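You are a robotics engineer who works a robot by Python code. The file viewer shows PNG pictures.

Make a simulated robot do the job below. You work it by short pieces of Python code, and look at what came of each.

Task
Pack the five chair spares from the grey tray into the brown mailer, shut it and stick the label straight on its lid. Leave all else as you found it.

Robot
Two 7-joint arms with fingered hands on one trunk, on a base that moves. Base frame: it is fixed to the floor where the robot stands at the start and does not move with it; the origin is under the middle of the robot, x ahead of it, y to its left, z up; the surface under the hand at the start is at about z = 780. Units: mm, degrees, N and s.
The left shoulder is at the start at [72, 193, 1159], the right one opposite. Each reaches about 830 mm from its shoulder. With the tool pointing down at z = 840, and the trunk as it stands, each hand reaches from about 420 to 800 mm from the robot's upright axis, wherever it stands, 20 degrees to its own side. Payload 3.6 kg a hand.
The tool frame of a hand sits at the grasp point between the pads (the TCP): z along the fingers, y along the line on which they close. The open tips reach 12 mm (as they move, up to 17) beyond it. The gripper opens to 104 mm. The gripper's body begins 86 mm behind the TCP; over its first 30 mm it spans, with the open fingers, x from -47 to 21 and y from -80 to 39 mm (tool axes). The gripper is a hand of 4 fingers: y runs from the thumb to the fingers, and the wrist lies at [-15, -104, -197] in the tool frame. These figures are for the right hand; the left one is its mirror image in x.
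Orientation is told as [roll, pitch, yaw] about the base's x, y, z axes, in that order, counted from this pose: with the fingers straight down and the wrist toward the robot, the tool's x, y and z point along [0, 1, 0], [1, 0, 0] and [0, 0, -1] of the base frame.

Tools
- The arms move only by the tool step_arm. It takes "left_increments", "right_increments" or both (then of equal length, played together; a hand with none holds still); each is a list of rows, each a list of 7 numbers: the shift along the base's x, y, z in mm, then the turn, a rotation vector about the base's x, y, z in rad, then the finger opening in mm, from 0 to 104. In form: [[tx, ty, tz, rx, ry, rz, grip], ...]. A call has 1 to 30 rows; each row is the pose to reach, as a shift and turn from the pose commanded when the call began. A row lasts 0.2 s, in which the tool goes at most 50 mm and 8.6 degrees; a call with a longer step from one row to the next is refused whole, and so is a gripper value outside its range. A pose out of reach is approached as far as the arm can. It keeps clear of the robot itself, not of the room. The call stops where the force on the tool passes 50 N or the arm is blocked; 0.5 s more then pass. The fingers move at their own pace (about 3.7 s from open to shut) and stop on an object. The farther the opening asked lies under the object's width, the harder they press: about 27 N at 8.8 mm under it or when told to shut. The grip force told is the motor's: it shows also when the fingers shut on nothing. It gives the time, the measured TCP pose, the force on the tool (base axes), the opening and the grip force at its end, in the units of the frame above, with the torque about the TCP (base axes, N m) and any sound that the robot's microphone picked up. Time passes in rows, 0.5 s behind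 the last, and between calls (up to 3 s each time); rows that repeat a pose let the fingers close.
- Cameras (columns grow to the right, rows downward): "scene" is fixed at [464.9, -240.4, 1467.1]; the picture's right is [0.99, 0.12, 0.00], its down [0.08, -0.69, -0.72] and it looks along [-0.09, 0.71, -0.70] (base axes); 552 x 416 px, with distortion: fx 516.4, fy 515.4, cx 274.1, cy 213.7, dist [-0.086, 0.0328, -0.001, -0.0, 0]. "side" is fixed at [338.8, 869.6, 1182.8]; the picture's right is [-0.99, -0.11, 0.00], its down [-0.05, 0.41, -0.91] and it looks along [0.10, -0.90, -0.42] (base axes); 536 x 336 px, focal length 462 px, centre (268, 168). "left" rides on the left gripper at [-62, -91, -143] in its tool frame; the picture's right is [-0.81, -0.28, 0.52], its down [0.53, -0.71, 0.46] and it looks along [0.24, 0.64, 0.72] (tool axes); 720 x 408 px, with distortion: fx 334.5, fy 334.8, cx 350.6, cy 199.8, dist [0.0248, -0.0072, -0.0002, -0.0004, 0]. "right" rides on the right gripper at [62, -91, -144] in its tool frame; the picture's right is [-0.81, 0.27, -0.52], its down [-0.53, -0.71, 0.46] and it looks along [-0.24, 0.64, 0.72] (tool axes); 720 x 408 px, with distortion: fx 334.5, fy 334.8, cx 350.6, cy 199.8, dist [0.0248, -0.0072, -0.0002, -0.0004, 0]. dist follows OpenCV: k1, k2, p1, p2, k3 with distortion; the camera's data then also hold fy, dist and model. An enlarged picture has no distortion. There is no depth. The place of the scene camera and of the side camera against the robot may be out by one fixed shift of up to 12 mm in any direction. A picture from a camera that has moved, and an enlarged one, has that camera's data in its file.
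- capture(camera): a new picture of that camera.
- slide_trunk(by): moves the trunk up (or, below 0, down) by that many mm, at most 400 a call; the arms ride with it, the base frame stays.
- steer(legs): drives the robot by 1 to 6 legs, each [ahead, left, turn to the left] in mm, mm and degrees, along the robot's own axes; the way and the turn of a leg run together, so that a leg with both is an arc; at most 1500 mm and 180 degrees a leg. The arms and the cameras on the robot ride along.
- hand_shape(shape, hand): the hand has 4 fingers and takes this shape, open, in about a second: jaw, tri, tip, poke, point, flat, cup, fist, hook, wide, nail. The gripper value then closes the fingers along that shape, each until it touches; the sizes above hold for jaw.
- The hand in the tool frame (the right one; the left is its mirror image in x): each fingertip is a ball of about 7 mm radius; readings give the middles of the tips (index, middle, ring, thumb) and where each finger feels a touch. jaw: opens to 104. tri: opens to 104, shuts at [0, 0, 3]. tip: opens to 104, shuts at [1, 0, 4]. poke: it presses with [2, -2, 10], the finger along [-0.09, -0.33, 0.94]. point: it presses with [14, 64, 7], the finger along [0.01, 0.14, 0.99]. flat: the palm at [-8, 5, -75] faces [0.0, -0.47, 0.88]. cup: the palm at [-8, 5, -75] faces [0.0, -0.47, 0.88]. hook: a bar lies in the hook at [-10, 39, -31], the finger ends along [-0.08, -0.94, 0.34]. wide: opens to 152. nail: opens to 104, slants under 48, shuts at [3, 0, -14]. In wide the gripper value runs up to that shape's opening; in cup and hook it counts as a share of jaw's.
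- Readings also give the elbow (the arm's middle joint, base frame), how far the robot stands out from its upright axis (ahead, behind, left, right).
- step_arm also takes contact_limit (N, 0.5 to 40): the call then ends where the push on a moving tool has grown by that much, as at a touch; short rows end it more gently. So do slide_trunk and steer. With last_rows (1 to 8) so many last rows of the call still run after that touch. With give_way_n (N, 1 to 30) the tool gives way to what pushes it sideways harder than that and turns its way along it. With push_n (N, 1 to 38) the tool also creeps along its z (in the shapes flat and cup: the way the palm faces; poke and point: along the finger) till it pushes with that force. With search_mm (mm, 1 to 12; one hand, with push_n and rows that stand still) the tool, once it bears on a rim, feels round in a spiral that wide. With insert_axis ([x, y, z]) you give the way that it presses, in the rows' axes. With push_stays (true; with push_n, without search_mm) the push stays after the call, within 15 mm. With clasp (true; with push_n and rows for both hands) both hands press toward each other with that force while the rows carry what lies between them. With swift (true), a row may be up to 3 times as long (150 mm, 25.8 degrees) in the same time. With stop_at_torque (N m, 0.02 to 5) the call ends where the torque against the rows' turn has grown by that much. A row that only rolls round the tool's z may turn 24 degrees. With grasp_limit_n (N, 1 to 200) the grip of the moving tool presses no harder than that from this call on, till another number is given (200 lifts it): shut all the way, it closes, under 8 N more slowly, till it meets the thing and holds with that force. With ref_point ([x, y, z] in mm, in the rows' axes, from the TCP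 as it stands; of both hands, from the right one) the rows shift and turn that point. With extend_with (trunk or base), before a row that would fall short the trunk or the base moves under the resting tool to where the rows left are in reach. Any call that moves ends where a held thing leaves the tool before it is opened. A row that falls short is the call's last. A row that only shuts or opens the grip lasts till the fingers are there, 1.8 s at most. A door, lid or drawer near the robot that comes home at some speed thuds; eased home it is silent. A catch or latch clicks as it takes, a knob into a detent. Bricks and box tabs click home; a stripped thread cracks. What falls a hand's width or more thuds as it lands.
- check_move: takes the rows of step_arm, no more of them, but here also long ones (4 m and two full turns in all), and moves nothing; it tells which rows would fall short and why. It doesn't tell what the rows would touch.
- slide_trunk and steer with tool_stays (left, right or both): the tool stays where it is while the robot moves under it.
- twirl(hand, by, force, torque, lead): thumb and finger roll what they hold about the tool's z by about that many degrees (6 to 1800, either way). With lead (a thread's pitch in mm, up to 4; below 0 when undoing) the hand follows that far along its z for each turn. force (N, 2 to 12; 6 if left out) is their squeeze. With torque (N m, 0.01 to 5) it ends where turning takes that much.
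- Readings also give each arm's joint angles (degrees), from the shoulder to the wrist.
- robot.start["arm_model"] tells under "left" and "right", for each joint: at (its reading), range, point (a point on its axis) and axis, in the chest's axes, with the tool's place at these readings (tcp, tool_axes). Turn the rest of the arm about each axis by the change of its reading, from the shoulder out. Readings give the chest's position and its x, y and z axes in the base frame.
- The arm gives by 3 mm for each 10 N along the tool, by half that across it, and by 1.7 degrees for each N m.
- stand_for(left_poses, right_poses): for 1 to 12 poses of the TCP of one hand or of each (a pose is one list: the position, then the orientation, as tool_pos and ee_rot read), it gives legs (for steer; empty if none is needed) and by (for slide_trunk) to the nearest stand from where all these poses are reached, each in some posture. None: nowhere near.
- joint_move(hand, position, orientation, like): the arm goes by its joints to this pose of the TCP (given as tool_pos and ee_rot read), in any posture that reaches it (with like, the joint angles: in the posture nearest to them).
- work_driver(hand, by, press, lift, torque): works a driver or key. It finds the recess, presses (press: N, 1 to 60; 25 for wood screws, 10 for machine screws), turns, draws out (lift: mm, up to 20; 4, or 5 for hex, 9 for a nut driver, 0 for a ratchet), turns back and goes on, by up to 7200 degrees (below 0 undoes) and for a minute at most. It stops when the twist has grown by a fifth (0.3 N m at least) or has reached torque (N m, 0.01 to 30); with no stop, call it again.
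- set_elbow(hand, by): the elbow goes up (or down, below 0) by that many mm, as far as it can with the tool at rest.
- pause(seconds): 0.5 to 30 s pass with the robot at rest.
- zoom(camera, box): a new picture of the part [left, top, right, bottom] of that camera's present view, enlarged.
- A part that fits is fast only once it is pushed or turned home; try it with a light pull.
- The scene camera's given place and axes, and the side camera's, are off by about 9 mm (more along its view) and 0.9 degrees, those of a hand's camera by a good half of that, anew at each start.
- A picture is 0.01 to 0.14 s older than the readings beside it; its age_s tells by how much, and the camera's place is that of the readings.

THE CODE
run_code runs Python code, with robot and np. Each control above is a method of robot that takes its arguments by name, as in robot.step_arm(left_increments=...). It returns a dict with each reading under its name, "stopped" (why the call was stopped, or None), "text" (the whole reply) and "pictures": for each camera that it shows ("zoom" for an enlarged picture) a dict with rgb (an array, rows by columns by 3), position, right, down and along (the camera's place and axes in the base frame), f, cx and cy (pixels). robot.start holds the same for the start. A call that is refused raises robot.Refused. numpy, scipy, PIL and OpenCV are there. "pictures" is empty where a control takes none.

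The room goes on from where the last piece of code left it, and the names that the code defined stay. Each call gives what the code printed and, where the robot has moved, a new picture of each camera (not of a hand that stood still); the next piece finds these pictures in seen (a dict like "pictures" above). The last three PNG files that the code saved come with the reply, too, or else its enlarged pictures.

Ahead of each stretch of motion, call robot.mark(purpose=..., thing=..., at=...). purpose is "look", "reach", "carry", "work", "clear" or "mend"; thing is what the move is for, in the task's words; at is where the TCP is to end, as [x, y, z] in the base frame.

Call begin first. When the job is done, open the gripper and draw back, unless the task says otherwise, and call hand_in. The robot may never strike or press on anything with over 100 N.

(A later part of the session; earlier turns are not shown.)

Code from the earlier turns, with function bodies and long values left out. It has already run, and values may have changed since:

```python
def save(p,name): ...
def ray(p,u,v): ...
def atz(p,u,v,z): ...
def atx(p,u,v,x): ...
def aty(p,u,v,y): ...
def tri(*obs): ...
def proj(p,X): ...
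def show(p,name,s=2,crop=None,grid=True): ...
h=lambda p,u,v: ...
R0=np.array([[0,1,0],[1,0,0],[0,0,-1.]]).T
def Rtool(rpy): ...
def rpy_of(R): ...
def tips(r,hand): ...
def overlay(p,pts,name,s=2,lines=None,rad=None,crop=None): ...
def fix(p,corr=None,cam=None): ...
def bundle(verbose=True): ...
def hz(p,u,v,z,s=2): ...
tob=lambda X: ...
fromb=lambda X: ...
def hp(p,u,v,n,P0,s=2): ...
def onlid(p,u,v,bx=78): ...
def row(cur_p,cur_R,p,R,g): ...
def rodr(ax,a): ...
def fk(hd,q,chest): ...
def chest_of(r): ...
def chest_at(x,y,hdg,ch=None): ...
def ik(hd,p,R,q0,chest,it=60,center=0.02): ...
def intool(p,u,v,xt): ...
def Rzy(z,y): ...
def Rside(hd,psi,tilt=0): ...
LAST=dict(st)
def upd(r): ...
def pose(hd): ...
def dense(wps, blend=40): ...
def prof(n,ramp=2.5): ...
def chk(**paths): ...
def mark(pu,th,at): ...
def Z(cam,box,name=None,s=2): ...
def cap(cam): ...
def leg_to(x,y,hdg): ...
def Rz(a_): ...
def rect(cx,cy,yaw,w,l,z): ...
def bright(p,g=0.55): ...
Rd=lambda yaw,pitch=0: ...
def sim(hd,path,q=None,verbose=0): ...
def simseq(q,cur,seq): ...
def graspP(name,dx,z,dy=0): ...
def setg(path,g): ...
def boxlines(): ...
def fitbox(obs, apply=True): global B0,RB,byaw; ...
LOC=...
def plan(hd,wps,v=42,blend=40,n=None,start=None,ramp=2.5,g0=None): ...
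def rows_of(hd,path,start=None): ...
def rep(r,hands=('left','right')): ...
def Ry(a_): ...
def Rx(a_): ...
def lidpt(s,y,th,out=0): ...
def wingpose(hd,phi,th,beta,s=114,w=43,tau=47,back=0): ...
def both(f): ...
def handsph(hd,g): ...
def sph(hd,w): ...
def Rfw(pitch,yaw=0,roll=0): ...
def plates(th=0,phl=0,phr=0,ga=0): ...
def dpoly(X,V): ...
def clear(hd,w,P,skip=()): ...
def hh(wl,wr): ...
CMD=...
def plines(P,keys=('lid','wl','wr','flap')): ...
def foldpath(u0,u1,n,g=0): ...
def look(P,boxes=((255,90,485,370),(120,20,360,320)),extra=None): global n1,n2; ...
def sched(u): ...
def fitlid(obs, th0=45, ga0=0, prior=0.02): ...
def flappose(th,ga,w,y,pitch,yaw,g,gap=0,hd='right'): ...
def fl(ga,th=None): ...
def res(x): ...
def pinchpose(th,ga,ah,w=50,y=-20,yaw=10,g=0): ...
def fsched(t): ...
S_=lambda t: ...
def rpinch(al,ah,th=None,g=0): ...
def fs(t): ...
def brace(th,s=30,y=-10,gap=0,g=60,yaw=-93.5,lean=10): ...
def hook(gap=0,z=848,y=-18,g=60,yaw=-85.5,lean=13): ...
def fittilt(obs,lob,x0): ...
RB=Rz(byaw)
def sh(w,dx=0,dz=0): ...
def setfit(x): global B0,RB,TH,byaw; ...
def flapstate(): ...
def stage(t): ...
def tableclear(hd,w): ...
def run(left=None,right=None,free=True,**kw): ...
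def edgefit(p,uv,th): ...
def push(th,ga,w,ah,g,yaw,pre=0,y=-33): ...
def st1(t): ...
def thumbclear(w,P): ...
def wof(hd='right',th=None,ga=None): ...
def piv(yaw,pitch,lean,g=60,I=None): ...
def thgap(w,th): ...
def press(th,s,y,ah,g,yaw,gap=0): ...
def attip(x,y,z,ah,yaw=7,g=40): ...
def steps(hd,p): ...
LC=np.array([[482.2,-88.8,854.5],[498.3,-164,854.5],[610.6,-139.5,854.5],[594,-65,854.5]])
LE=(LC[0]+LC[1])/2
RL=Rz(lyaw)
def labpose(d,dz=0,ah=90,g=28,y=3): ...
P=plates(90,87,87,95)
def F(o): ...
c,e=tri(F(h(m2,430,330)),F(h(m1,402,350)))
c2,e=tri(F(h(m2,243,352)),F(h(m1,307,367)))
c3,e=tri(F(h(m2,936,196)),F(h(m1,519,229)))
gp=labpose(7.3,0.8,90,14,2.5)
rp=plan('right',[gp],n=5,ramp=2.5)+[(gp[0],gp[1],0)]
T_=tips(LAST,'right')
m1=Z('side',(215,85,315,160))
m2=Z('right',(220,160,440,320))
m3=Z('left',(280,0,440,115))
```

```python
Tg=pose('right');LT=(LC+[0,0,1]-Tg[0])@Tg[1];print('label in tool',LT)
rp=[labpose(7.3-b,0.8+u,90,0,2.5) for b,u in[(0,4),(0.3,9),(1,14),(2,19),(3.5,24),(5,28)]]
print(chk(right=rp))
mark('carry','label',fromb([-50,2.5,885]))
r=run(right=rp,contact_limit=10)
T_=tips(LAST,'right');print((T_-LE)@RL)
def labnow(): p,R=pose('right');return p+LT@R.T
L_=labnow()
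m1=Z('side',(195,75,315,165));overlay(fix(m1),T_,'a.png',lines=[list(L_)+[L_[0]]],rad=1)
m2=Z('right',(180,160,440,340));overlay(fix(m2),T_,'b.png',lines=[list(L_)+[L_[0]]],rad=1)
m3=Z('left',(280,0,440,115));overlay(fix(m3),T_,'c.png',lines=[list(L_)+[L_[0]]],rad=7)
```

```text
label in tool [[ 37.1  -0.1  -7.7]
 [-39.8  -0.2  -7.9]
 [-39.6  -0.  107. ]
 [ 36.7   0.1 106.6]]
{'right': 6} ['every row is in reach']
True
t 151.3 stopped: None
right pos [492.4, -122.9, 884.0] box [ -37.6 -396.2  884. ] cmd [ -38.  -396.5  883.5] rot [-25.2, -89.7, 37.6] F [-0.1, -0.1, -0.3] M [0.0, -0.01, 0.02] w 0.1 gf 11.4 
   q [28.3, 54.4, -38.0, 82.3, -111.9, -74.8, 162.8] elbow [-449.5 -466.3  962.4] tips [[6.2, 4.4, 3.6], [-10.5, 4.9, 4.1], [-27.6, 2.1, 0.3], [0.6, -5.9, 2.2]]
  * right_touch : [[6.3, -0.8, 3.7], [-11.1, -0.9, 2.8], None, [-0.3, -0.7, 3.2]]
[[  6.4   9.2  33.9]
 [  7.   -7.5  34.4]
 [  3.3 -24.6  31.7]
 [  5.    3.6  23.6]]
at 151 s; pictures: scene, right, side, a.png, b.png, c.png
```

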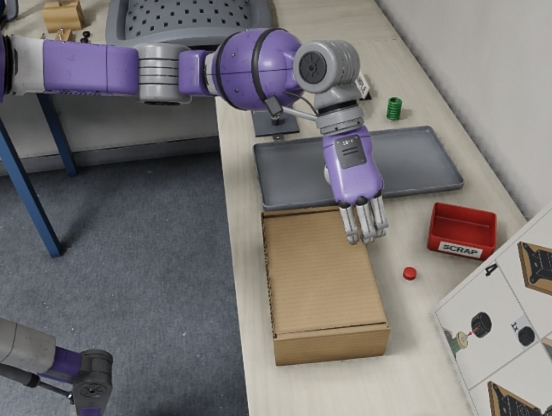

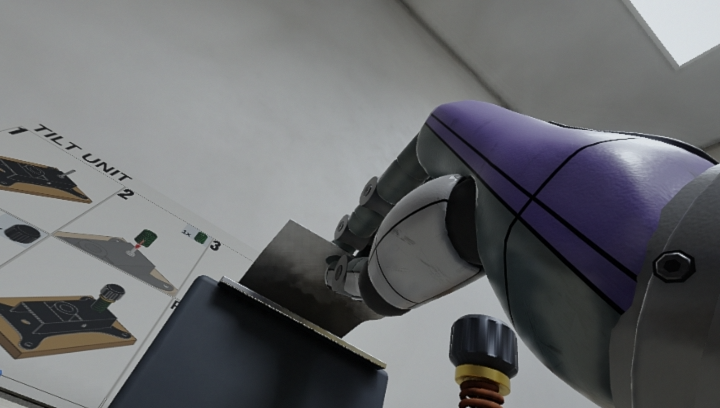

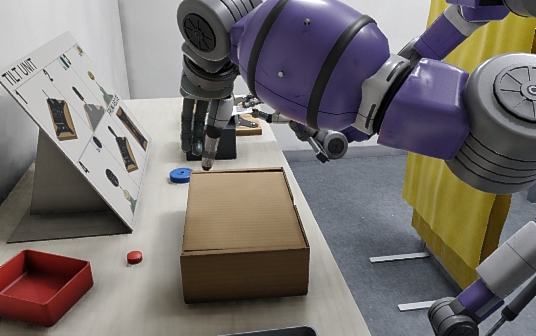

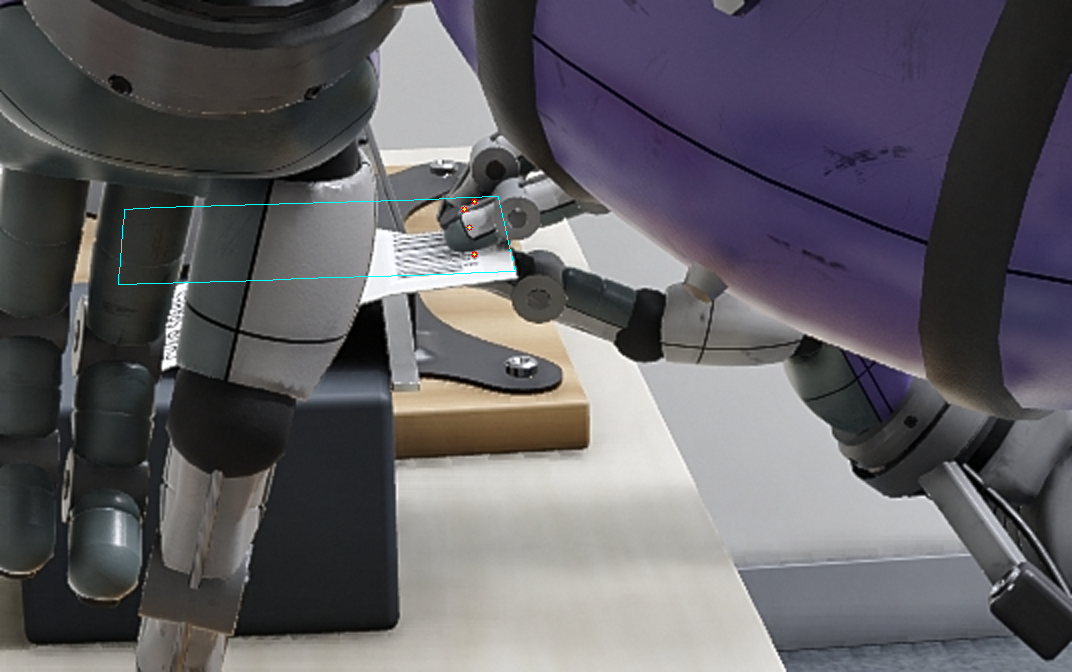

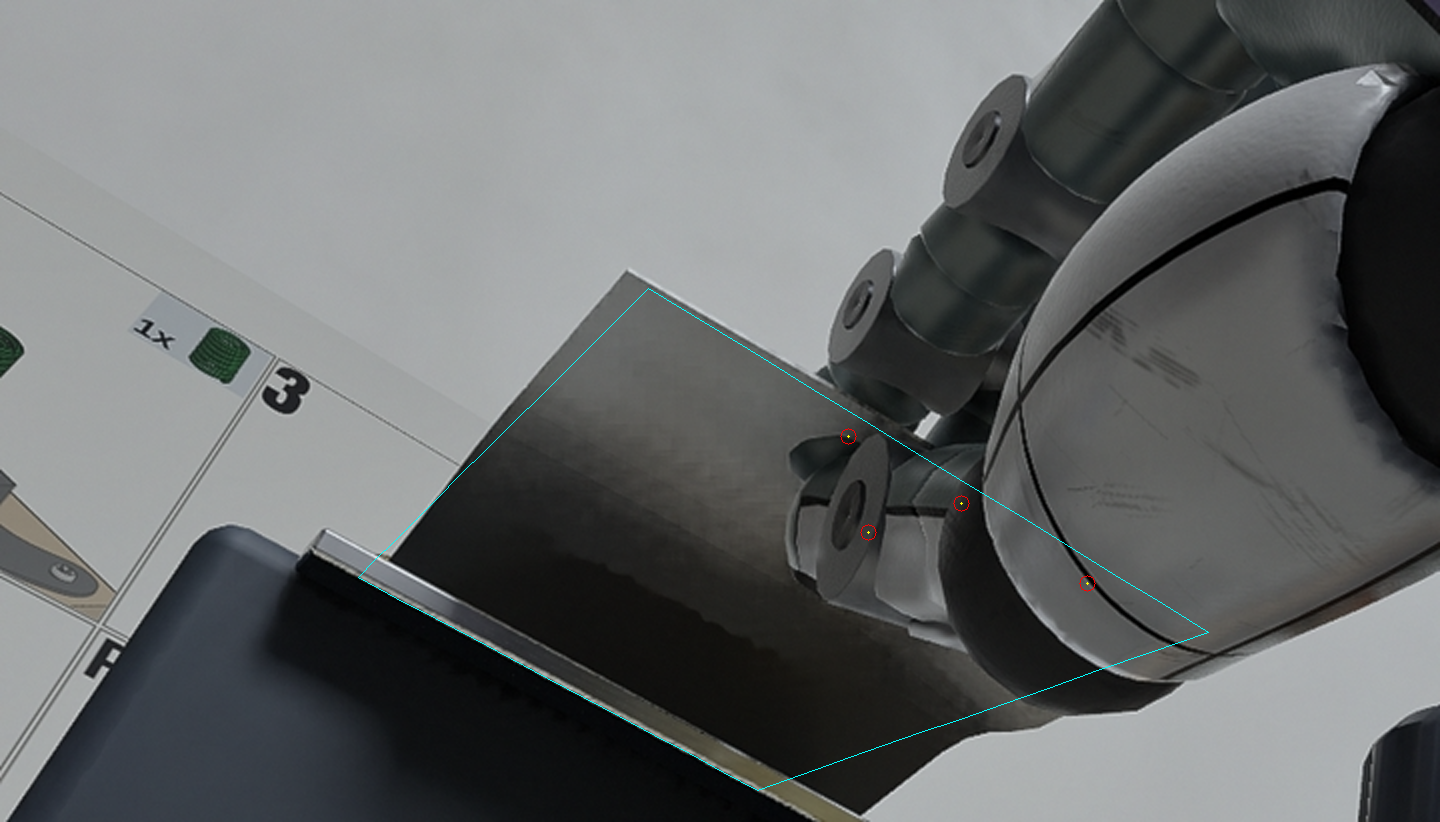

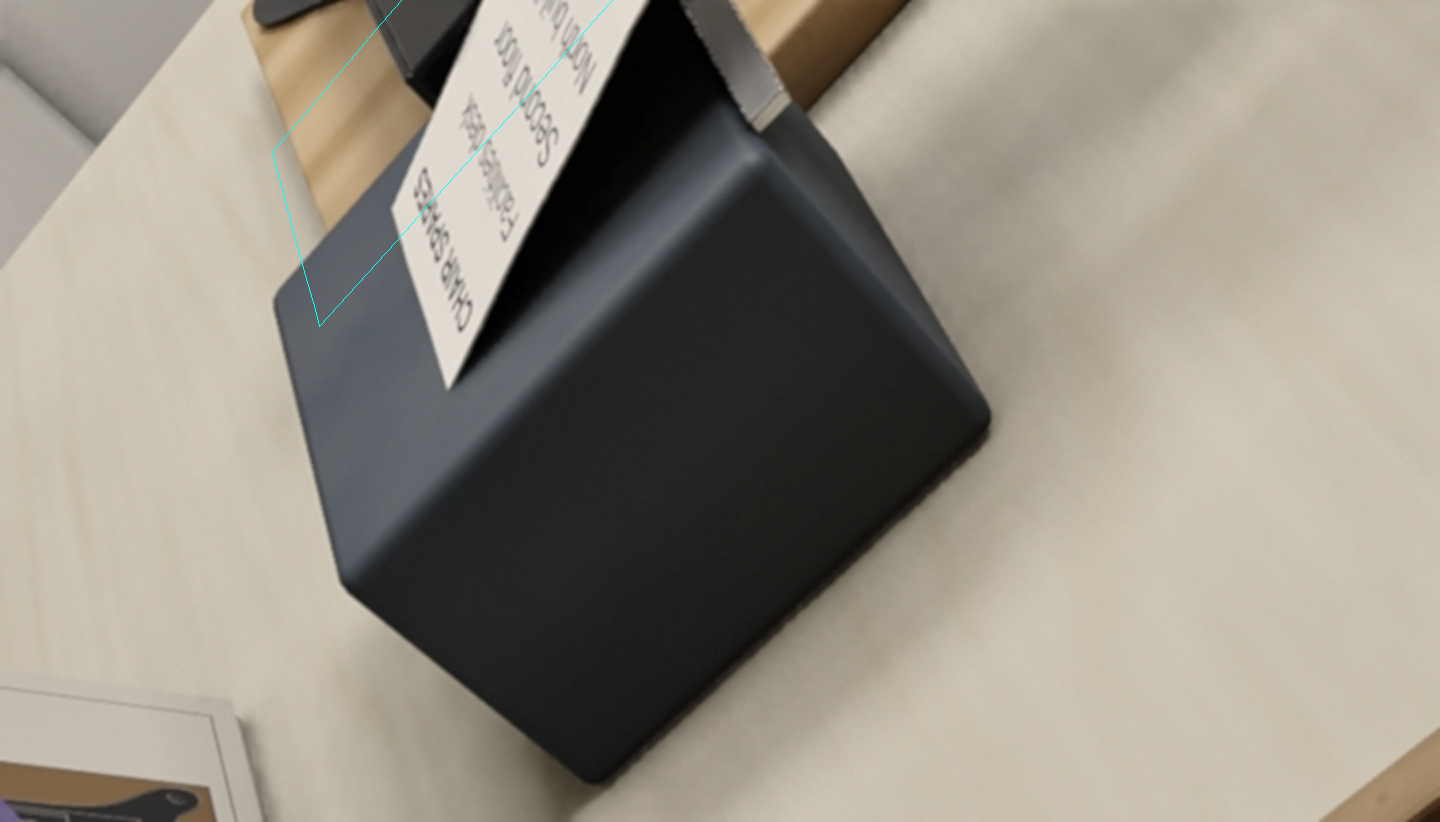

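```python
hov=(fromb([-49,3,920]),RB@Ry(-85)@R0,0)
p0,Rr=CMD['right']
rp=plan('right',[(p0+RB@np.array([-3,10,36]),Rr,0),(fromb([-46,-190,928]),RB@Ry(-88)@R0,0),hov],v=34,blend=30,ramp=3)
print(steps('right',rp),[tob(w[0]).round() for w in rp],min(hh((*CMD['left'],30),w) for w in rp),min(clear('right',w,P,skip=('table',))[0] for w in rp),min(tableclear('right',w) for w in rp))
if chk(right=rp):
    r=run(right=rp)
    T_=np.vstack([tips(LAST,'left'),tips(LAST,'right')]);L_=labnow()
    n1=Z('scene',(240,190,420,375),'a.png');n2=Z('side',(160,100,340,280),'b.png');n3=cap('left');overlay(fix(n3),T_,'c.png',lines=[list(L_)+[L_[0]]]+boxlines()[1:2],rad=7)
```

```text
(np.float64(32.9), np.float64(0.5)) [array([ -38., -395.,  889.]), array([ -40., -391.,  904.]), array([ -41., -374.,  919.]), array([ -42., -342.,  921.]), array([ -43., -309.,  923.]), array([ -44., -276.,  924.]), array([ -45., -243.,  926.]), array([ -45., -211.,  927.]), array([ -46., -178.,  927.]), array([ -47., -145.,  926.]), array([ -47., -112.,  925.]), array([-48., -79., 923.]), array([-48., -46., 922.]), array([-49., -19., 921.]), array([-49.,  -2., 920.]), array([-49.,   3., 920.])] (70, 'i3', 'i0') (25.1, 'flap', 't5') (48.4, 'flange')
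{'right': 16} ['every row is in reach']
t 154.9 stopped: None
right pos [394.7, 264.7, 921.1] box [-48.8   3.3 921.1] cmd [-48.9   3.1 920.4] rot [0.2, -85.3, 12.1] F [0.3, 0.4, -0.6] M [0.01, -0.02, 0.01] w 0.1 gf 12.0 
   q [37.2, 9.1, -53.4, 94.1, -114.4, -60.7, 108.3] elbow [-421.2 -248.1  854. ] tips [[6.2, 2.7, 3.9], [-10.5, 4.9, 4.1], [-26.7, 1.3, 0.4], [0.0, -7.5, 1.4]]
  * right_touch : [[5.6, -1.4, 4.4], [-11.1, -1.3, 3.2], None, [-0.5, -0.8, 2.6]]
at 155 s; pictures: scene, right, side, a.png, b.png, c.png
```

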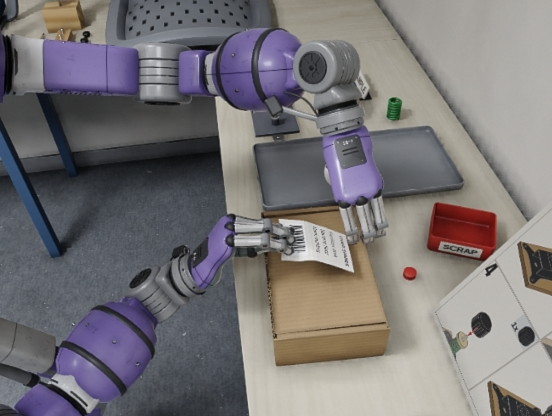

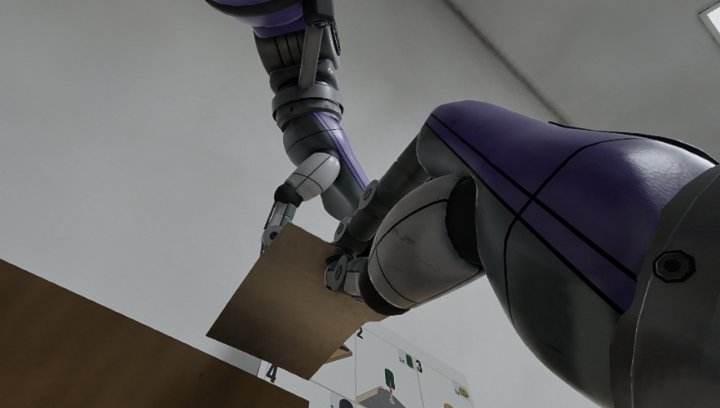

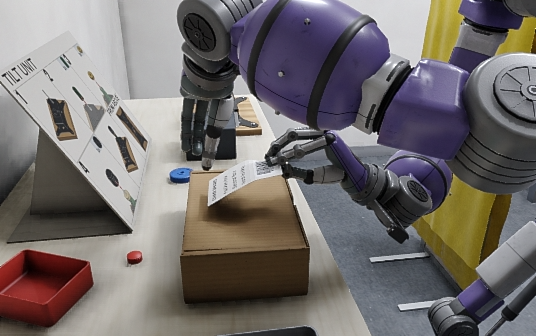

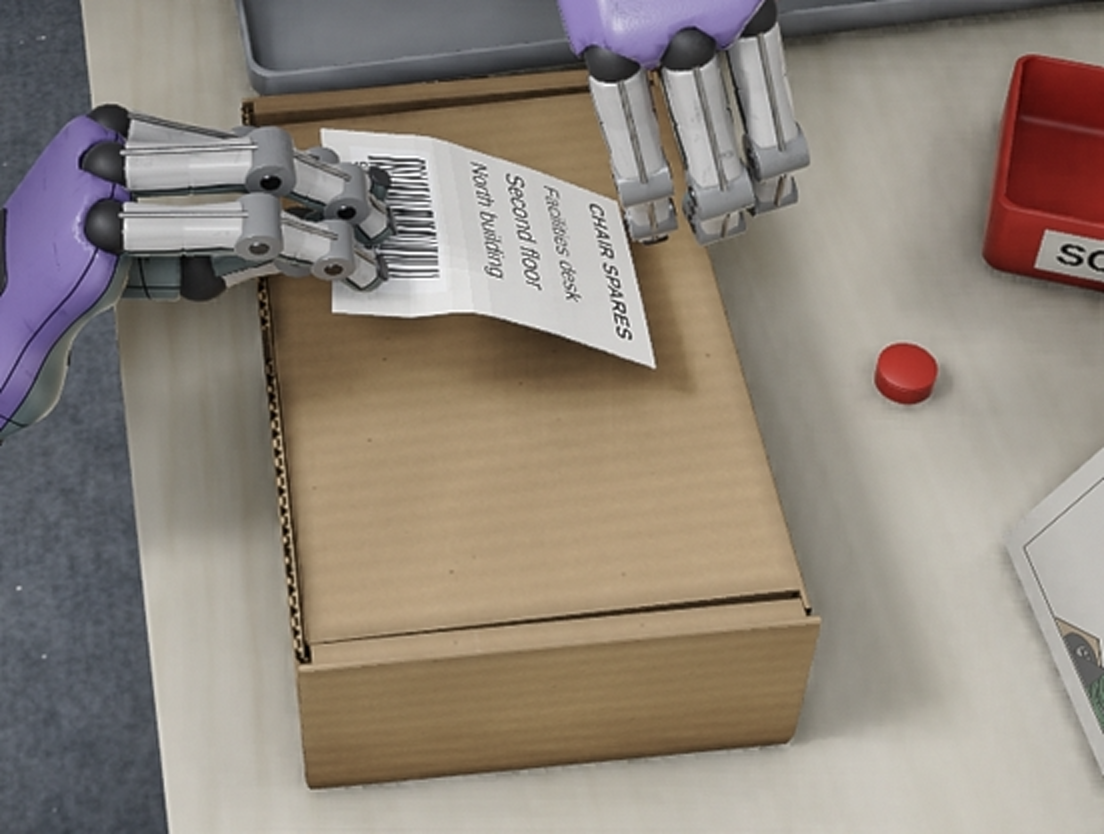

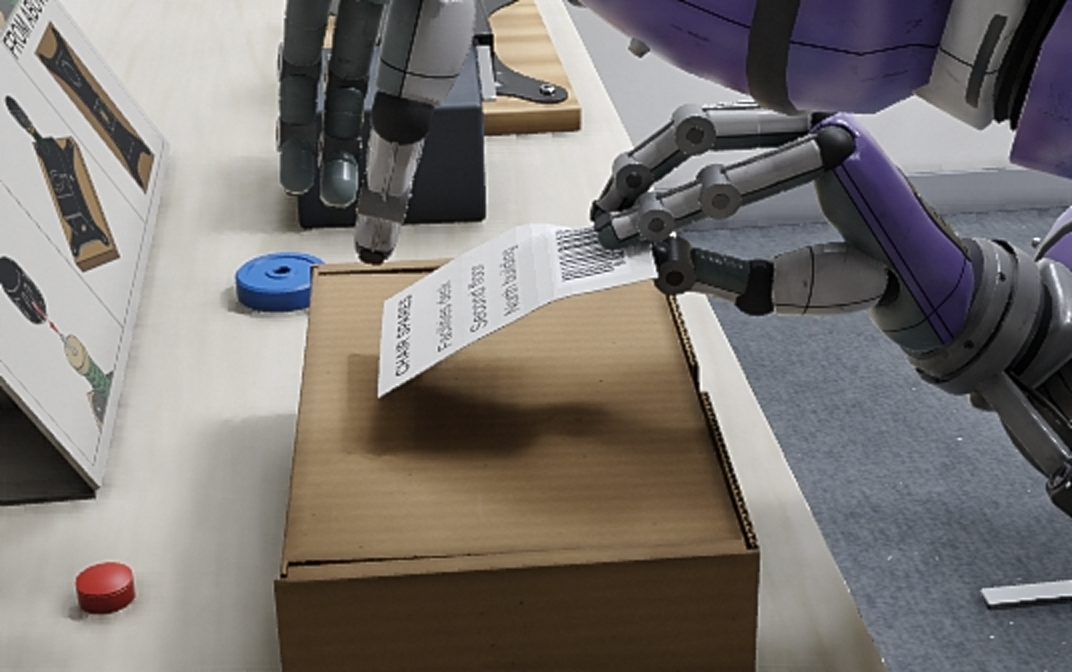

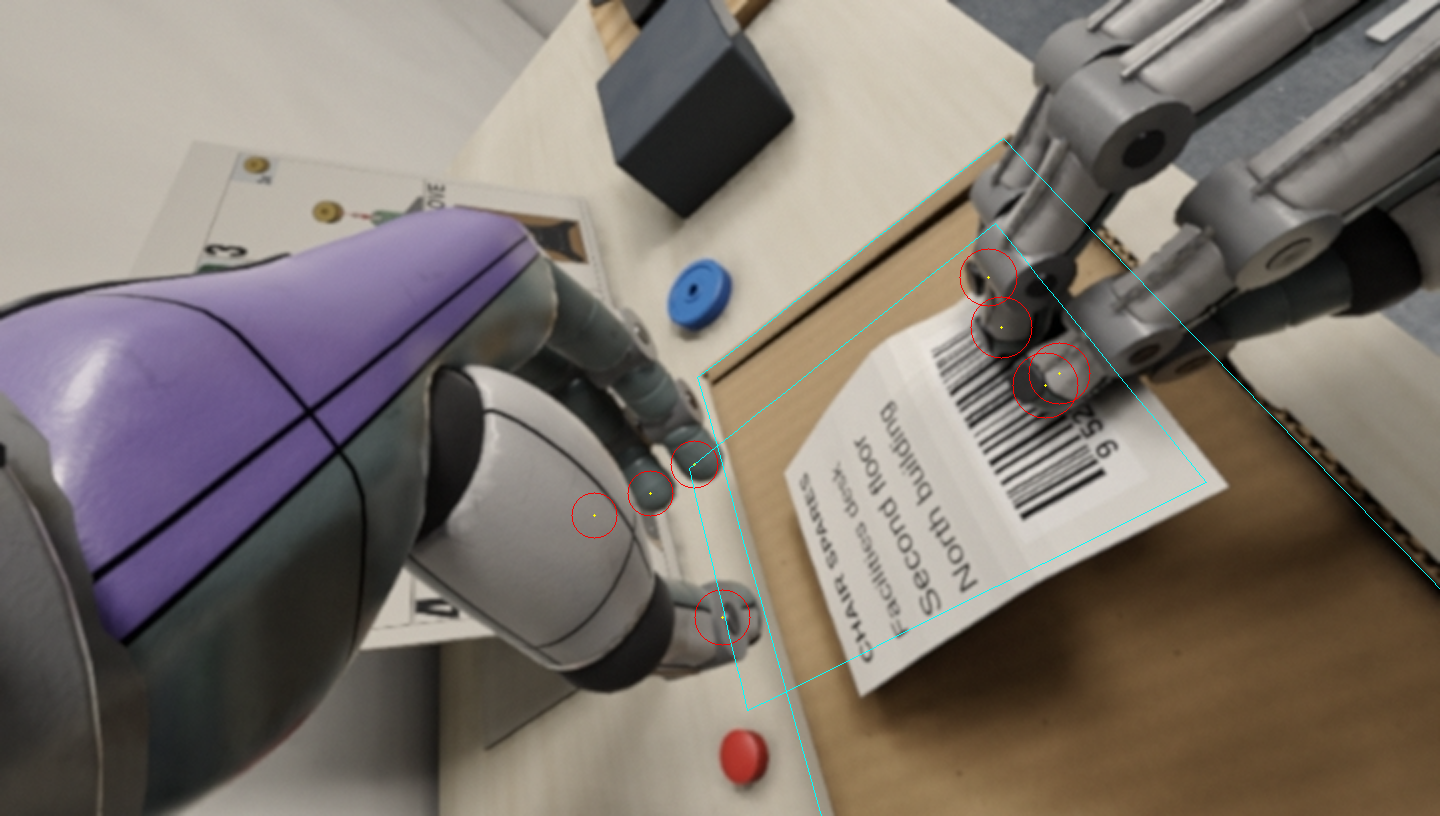

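```python
obs=[(LOC['FRt'],h(n1,297,665)),(LOC['FRb'],h(n1,308,789)),(LOC['BRb'],h(n1,791,742)),(LOC['BRt'],h(n1,820,618)),(LOC['FLt'],h(n1,242,101)),
     (LOC['FLt'],h(n2,760,548)),(LOC['BLt'],h(n2,275,580)),(LOC['BRt'],h(n2,312,266))]
fitbox(obs)
n4=cap('right')
cs={'NL':[h(n1,321,129),h(n2,658,276),h(n3,1228,487)],'FL':[h(n1,616,200),h(n2,378,397),h(n3,862,697)],'FR':[h(n1,655,368),h(n2,384,301),h(n3,784,472)]}
C_={}
for k,o in cs.items():
    X,e=tri(*[F(a) for a in o]);X2,e2=tri(*[F(a) for a in o[:2]]);C_[k]=tob(X2);print(k,tob(X),e,tob(X2),e2)
d=C_['FL']-C_['FR'];print('far edge yaw',np.degrees(np.arctan2(-d[0],d[1])),'roll',np.degrees(d[2]/76))
d=C_['FL']-C_['NL'];print('left edge yaw',np.degrees(np.arctan2(d[1],d[0])))
for z in (918,920,922): print(z,tob(hz(n1,333,311,z)))
n5=Z('right',(180,200,420,400),'a.png')
```

```text
box [442.6 271.4  12.6] res [ 1.   0.2 -0.1  0.2 -1.   0.5  0.1  0.7 -0.2 -1.  -0.2  1.3  0.8  0.9
 -0.8 -1.4]
NL [-56.7  42.1 920.5] [0.7, 0.8, 1.3] [-56.3  41.2 920.7] [0.0, 0.0]
FL [ 46.2  38.6 874.9] [0.6, 0.7, 1.3] [ 46.7  38.6 875.4] [0.1, 0.1]
FR [ 44.5 -38.4 876.9] [0.4, 0.7, 1.0] [ 45.  -38.3 877.2] [0.2, 0.2]
far edge yaw -1.3133846505443947 roll -1.3570053042572643
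left edge yaw -1.4479310946536361
918 [-60.1 -36.3 918. ]
920 [-60.2 -38.  920. ]
922 [-60.4 -39.7 922. ]
at 155 s; pictures: a.png
```

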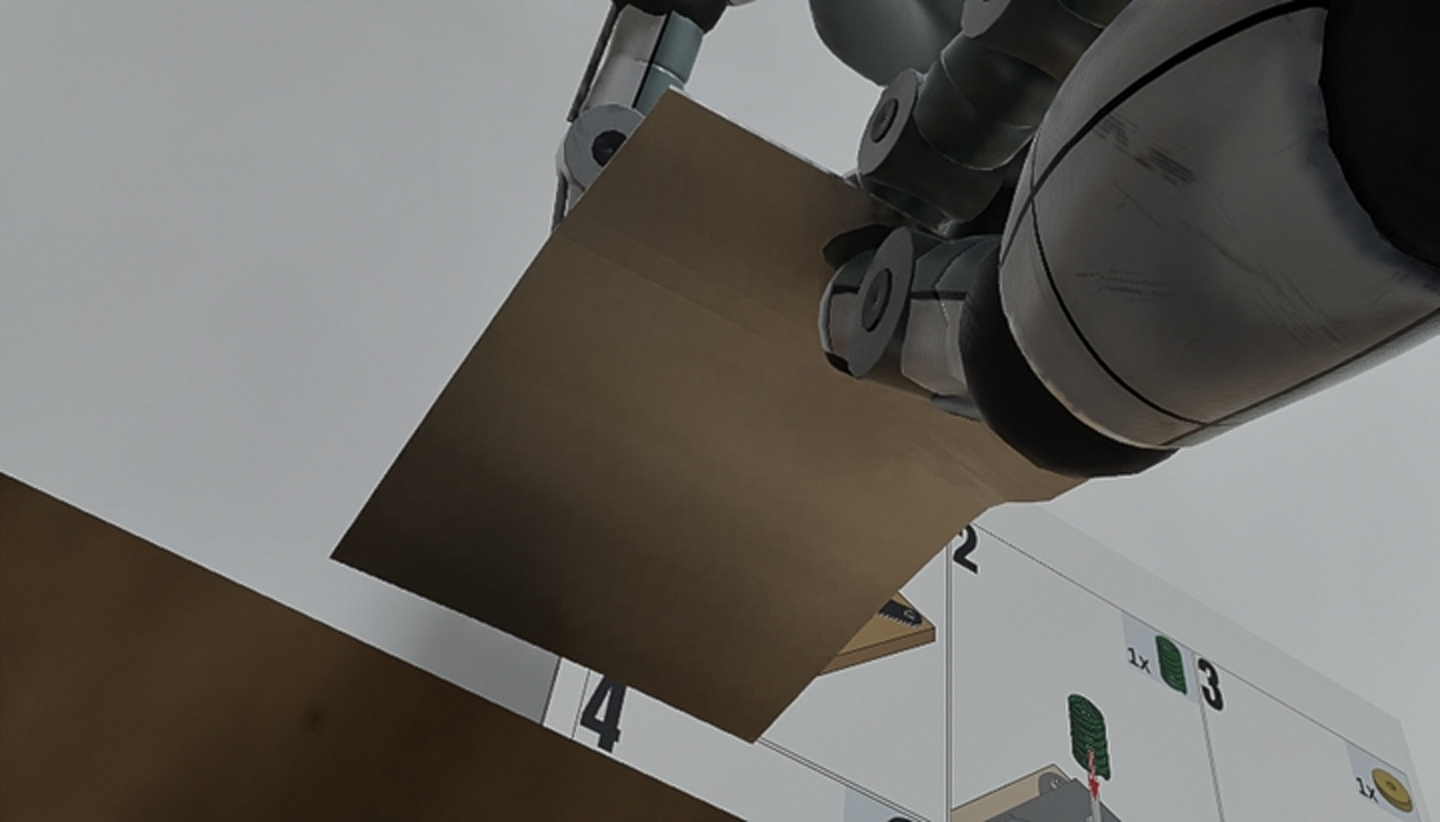

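```python
pm,Rm=pose('right');pcm,Rcm=CMD['right'];print(tob(pm),tob(pcm))
def lay(x,z,ah,f=1,g=0):
    # relative to the measured hover, so the steady error drops out
    d=np.array([x,2.4,z])-tob(pm)
    return pcm+RB@d, RB@Rz(1.4*f)@Rx(0.9*f)@Ry(85-ah)@RB.T@Rcm, g
rp=[lay(-45.5,919,85,0.3),lay(-40.5,914.5,85,0.7),lay(-37,909,85,1),lay(-36,904.5,85),lay(-36.2,901,85),lay(-38.8,897.5,82),lay(-41.3,894,78),lay(-43,890.5,74.5),lay(-43.8,887.5,71.3),lay(-44.1,885.3,69),lay(-44.2,884.5,68)]
def wipe(x,gap,y=0,g=30,lean=10):
    R=Ry(-lean)@Rz(-83)@Ry(-1.2)@R0;zl=857.3-(78.5-x)*np.tan(np.radians(2.4))
    return fromb(np.array([x,y,zl+gap])-R@np.array([-3,0,11.6])),RB@R,g
lw=wipe(46,12,-1)
lp=plan('left',[lw],n=len(rp),ramp=4)
P=plates(92.3,87,87,90)
for a,b in zip(lp,rp): print(tob(a[0]),tob(b[0]),hh(a,b),clear('right',b,P,skip=('table',))[0],tableclear('right',b))
if chk(left=lp,right=rp):
    mark('carry','label',rp[-1][0])
    r=run(left=lp,right=rp,free=False)
    T_=np.vstack([tips(LAST,'left'),tips(LAST,'right')])
    LG=np.array([fromb([x,y,857.8-(78.5-x)*0.042]) for x,y in[(-56.5,38.3),(-56.5,-38.3),(58.5,-38.3),(58.5,38.3),(-56.5,38.3)]])
    def look2():
        global n1,n2,n3
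        T_=np.vstack([tips(LAST,'left'),tips(LAST,'right')])
        n1=Z('scene',(240,190,420,375));overlay(fix(n1),T_,'a.png',lines=[list(LG)],rad=1)
        n2=Z('side',(160,120,340,280));overlay(fix(n2),T_,'b.png',lines=[list(LG)],rad=1)
        n3=cap('left');overlay(fix(n3),T_,'c.png',lines=[list(LG)]+boxlines()[1:2],rad=1)
    look2()
```

```text
[-48.2   3.9 921.1] [-48.3   3.7 920.4]
[ 46.6  -0.5 933.4] [-45.6   2.2 918.3] (70, 'i1', 'm0') (22.5, 'front', 't5') (67.2, 'cam')
[ 46.6  -0.5 930.5] [-40.6   2.2 913.8] (65, 'i0', 'm0') (16.1, 'front', 't6') (61.2, 'cam')
[ 46.6  -0.5 925.6] [-37.1   2.2 908.3] (62, 'i0', 'm0') (9.6, 'front', 't6') (55.6, 'cam')
[ 46.7  -0.5 918.8] [-36.1   2.2 903.8] (61, 'i0', 'm0') (5.3, 'front', 't6') (52.0, 'cam')
[ 46.7  -0.5 911. ] [-36.3   2.2 900.3] (61, 'i1', 'm0') (2.7, 'front', 't6') (50.2, 'cam')
[ 46.7  -0.4 903.2] [-38.9   2.2 896.8] (63, 'i2', 'm0') (2.6, 'front', 't5') (57.5, 'flange')
[ 46.8  -0.4 895.4] [-41.4   2.2 893.3] (65, 't4', 'i0') (4.0, 'front', 't5') (66.6, 'flange')
[ 46.8  -0.4 888.6] [-43.1   2.2 889.8] (65, 't4', 'i0') (3.7, 'front', 't4') (73.6, 'flange')
[ 46.9  -0.4 883.8] [-43.9   2.2 886.8] (65, 't4', 'i0') (3.0, 'front', 't4') (74.9, 't6')
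[ 46.9  -0.4 880.8] [-44.2   2.2 884.6] (65, 't4', 'i0') (2.5, 'front', 't4') (75.1, 't6')
[ 46.9  -0.4 879.9] [-44.3   2.2 883.8] (65, 't4', 'i0') (2.5, 'front', 't4') (75.4, 't6')
{'left': 11, 'right': 11} ['every row is in reach']
t 157.7 stopped: None
left pos [488.6, 282.5, 881.8] box [ 47.3   0.7 881.8] cmd [ 46.9  -0.4 879.9] rot [9.9, -2.2, -71.1] F [0.3, 0.9, 0.2] M [0.02, 0.02, -0.04] w 30.7 gf 0.1 
   q [90.0, 19.2, -52.9, 69.7, -101.5, 70.1, 126.6] elbow [-230.8  251.3 1028.8] tips [[-5.8, 22.0, 3.3], [10.8, 22.3, 4.6], [28.1, 22.9, -0.2], [-0.2, -22.9, 2.9]]
right pos [398.8, 263.5, 882.4] box [-44.4   1.9 882.4] cmd [-44.3   2.2 883.8] rot [2.4, -67.8, 11.8] F [-0.3, 0.2, -0.2] M [-0.01, 0.04, 0.01] w 0.1 gf 12.1 
   q [31.1, 7.4, -47.3, 102.4, -95.7, -48.9, 92.7] elbow [-450.9 -240.3  849.1] tips [[6.2, 2.7, 3.9], [-10.5, 4.9, 4.1], [-26.7, 1.3, 0.4], [0.0, -7.5, 1.4]]
  * right_touch : [[5.8, -1.4, 4.3], [-11.5, -0.6, 2.8], None, [0.1, -1.3, 2.3]]
at 158 s; pictures: scene, right, left, side, a.png, b.png, c.png
```

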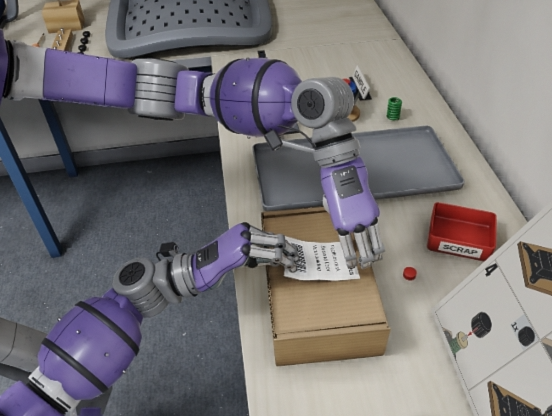

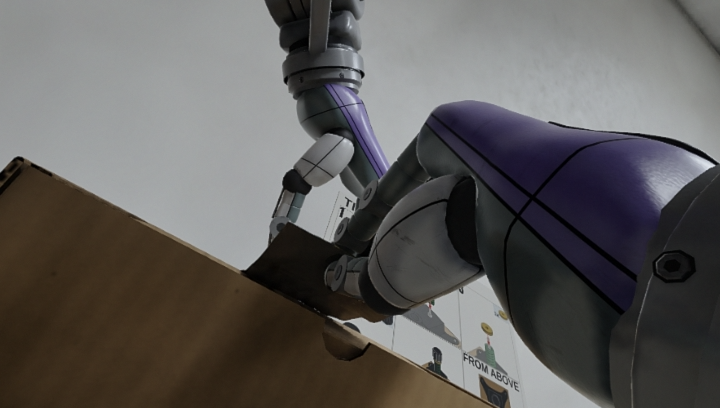

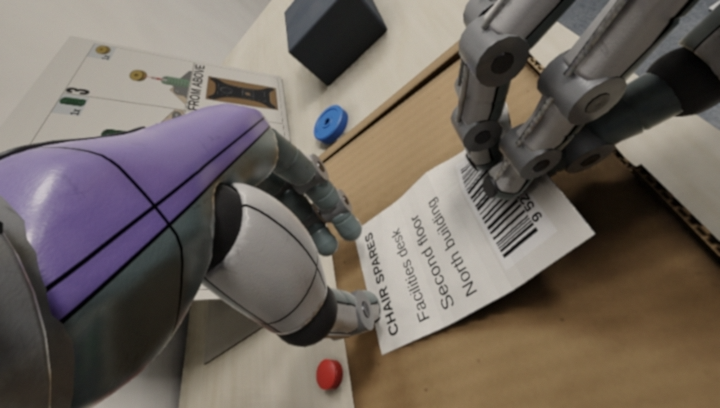

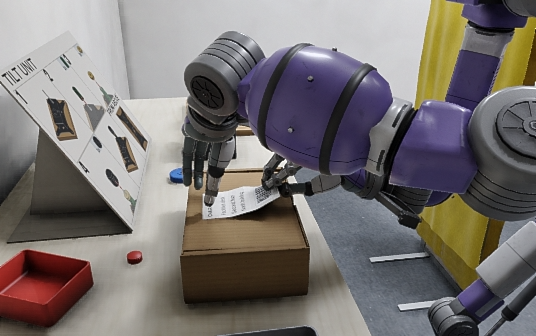

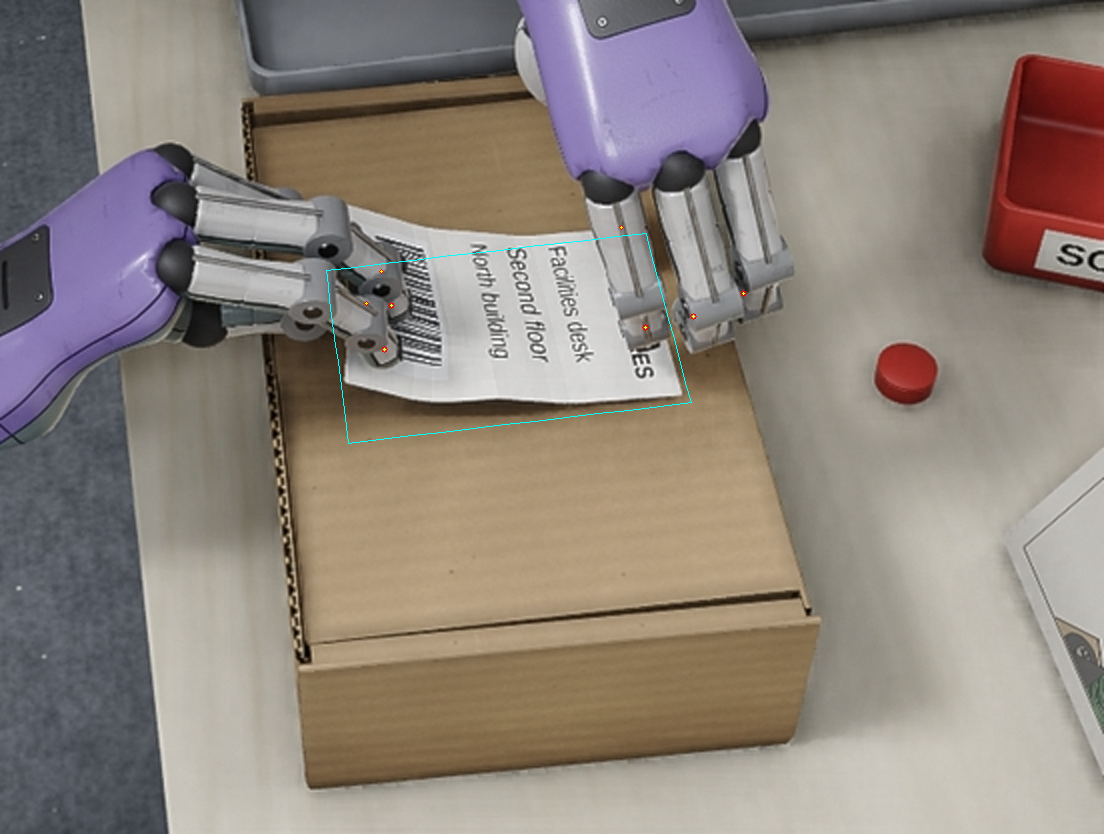

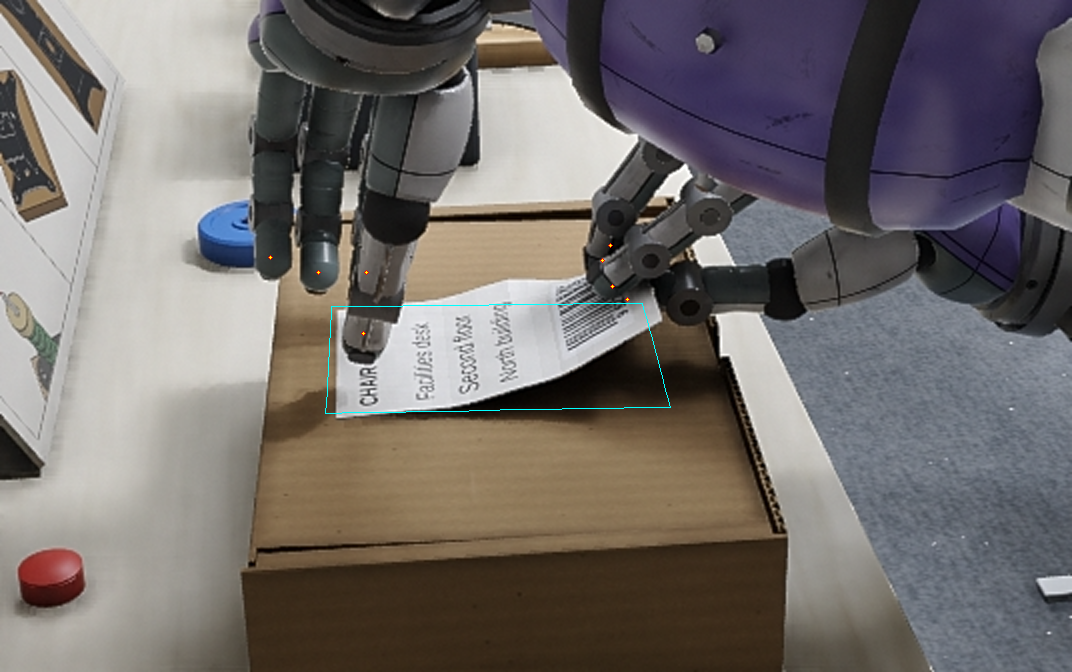

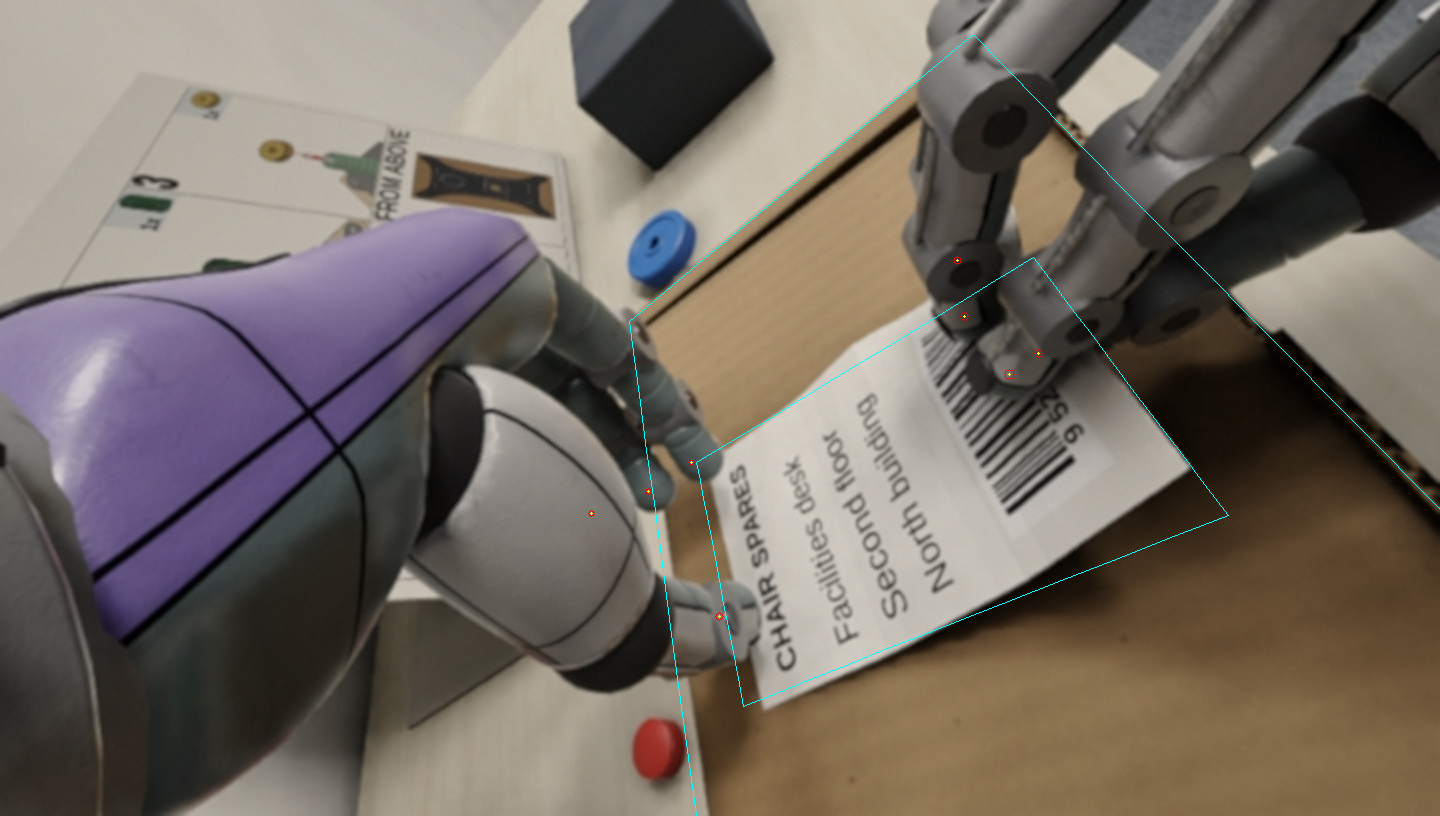

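```python
a=tob(hz(n1,681,396,856.8));b=tob(hz(n2,337,418,856.8));b2=tob(hz(n3,764,710,856.8));a2=tob(hz(n2,341,309,856.8));print(a,a2,b,b2)
lp=[wipe(45.5,gp_,0) for gp_ in(8,3.5,0,-2.5,-4.5,-6.5,-8)]
mark('work','label',wipe(45.5,0,0)[0])
r=run(left=lp,free=False,contact_limit=7)
print([tob(t) for t in tips(LAST,'left')],LAST['right_ft_force'])
look2()
```

```text
[ 55.8 -35.2 856.8] [ 54.9 -35.9 856.8] [ 54.7  41.8 856.8] [ 52.4  41.1 856.8]
t 159.3 stopped: stopped in row 6 (left hand): the force on the tool changed by as much as was asked; the commanded pose now lies on the row's line, as far along as the tool got
left pos [486.8, 283.8, 868.9] box [ 45.9   2.4 868.9] cmd [ 45.9   2.4 868.9] rot [9.8, -2.0, -71.1] F [0.5, 0.1, 2.0] M [0.0, 0.0, -0.03] w 31.0 gf 0.1 
   q [88.9, 19.2, -53.2, 69.4, -101.8, 69.1, 125.8] elbow [-231.7  255.8 1023.8] tips [[-5.8, 22.0, 3.3], [10.8, 22.3, 4.6], [28.1, 22.9, -0.2], [-0.2, -22.9, 2.9]]
  * left_touch : [None, None, None, [-4.2, -26.0, 12.3]]
  * right_touch : [[6.4, -1.0, 3.8], [-10.7, -1.4, 3.1], None, [-0.3, -0.6, 3.4]]
[array([ 43.2, -20.2, 865.4]), array([ 59.7, -18.6, 867. ]), array([ 75.8, -17.2, 874.7]), array([ 43.7,  25.1, 865.2])] [1.4, -0.8, -0.6]
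at 159 s; pictures: scene, left, side, a.png, b.png, c.png
```

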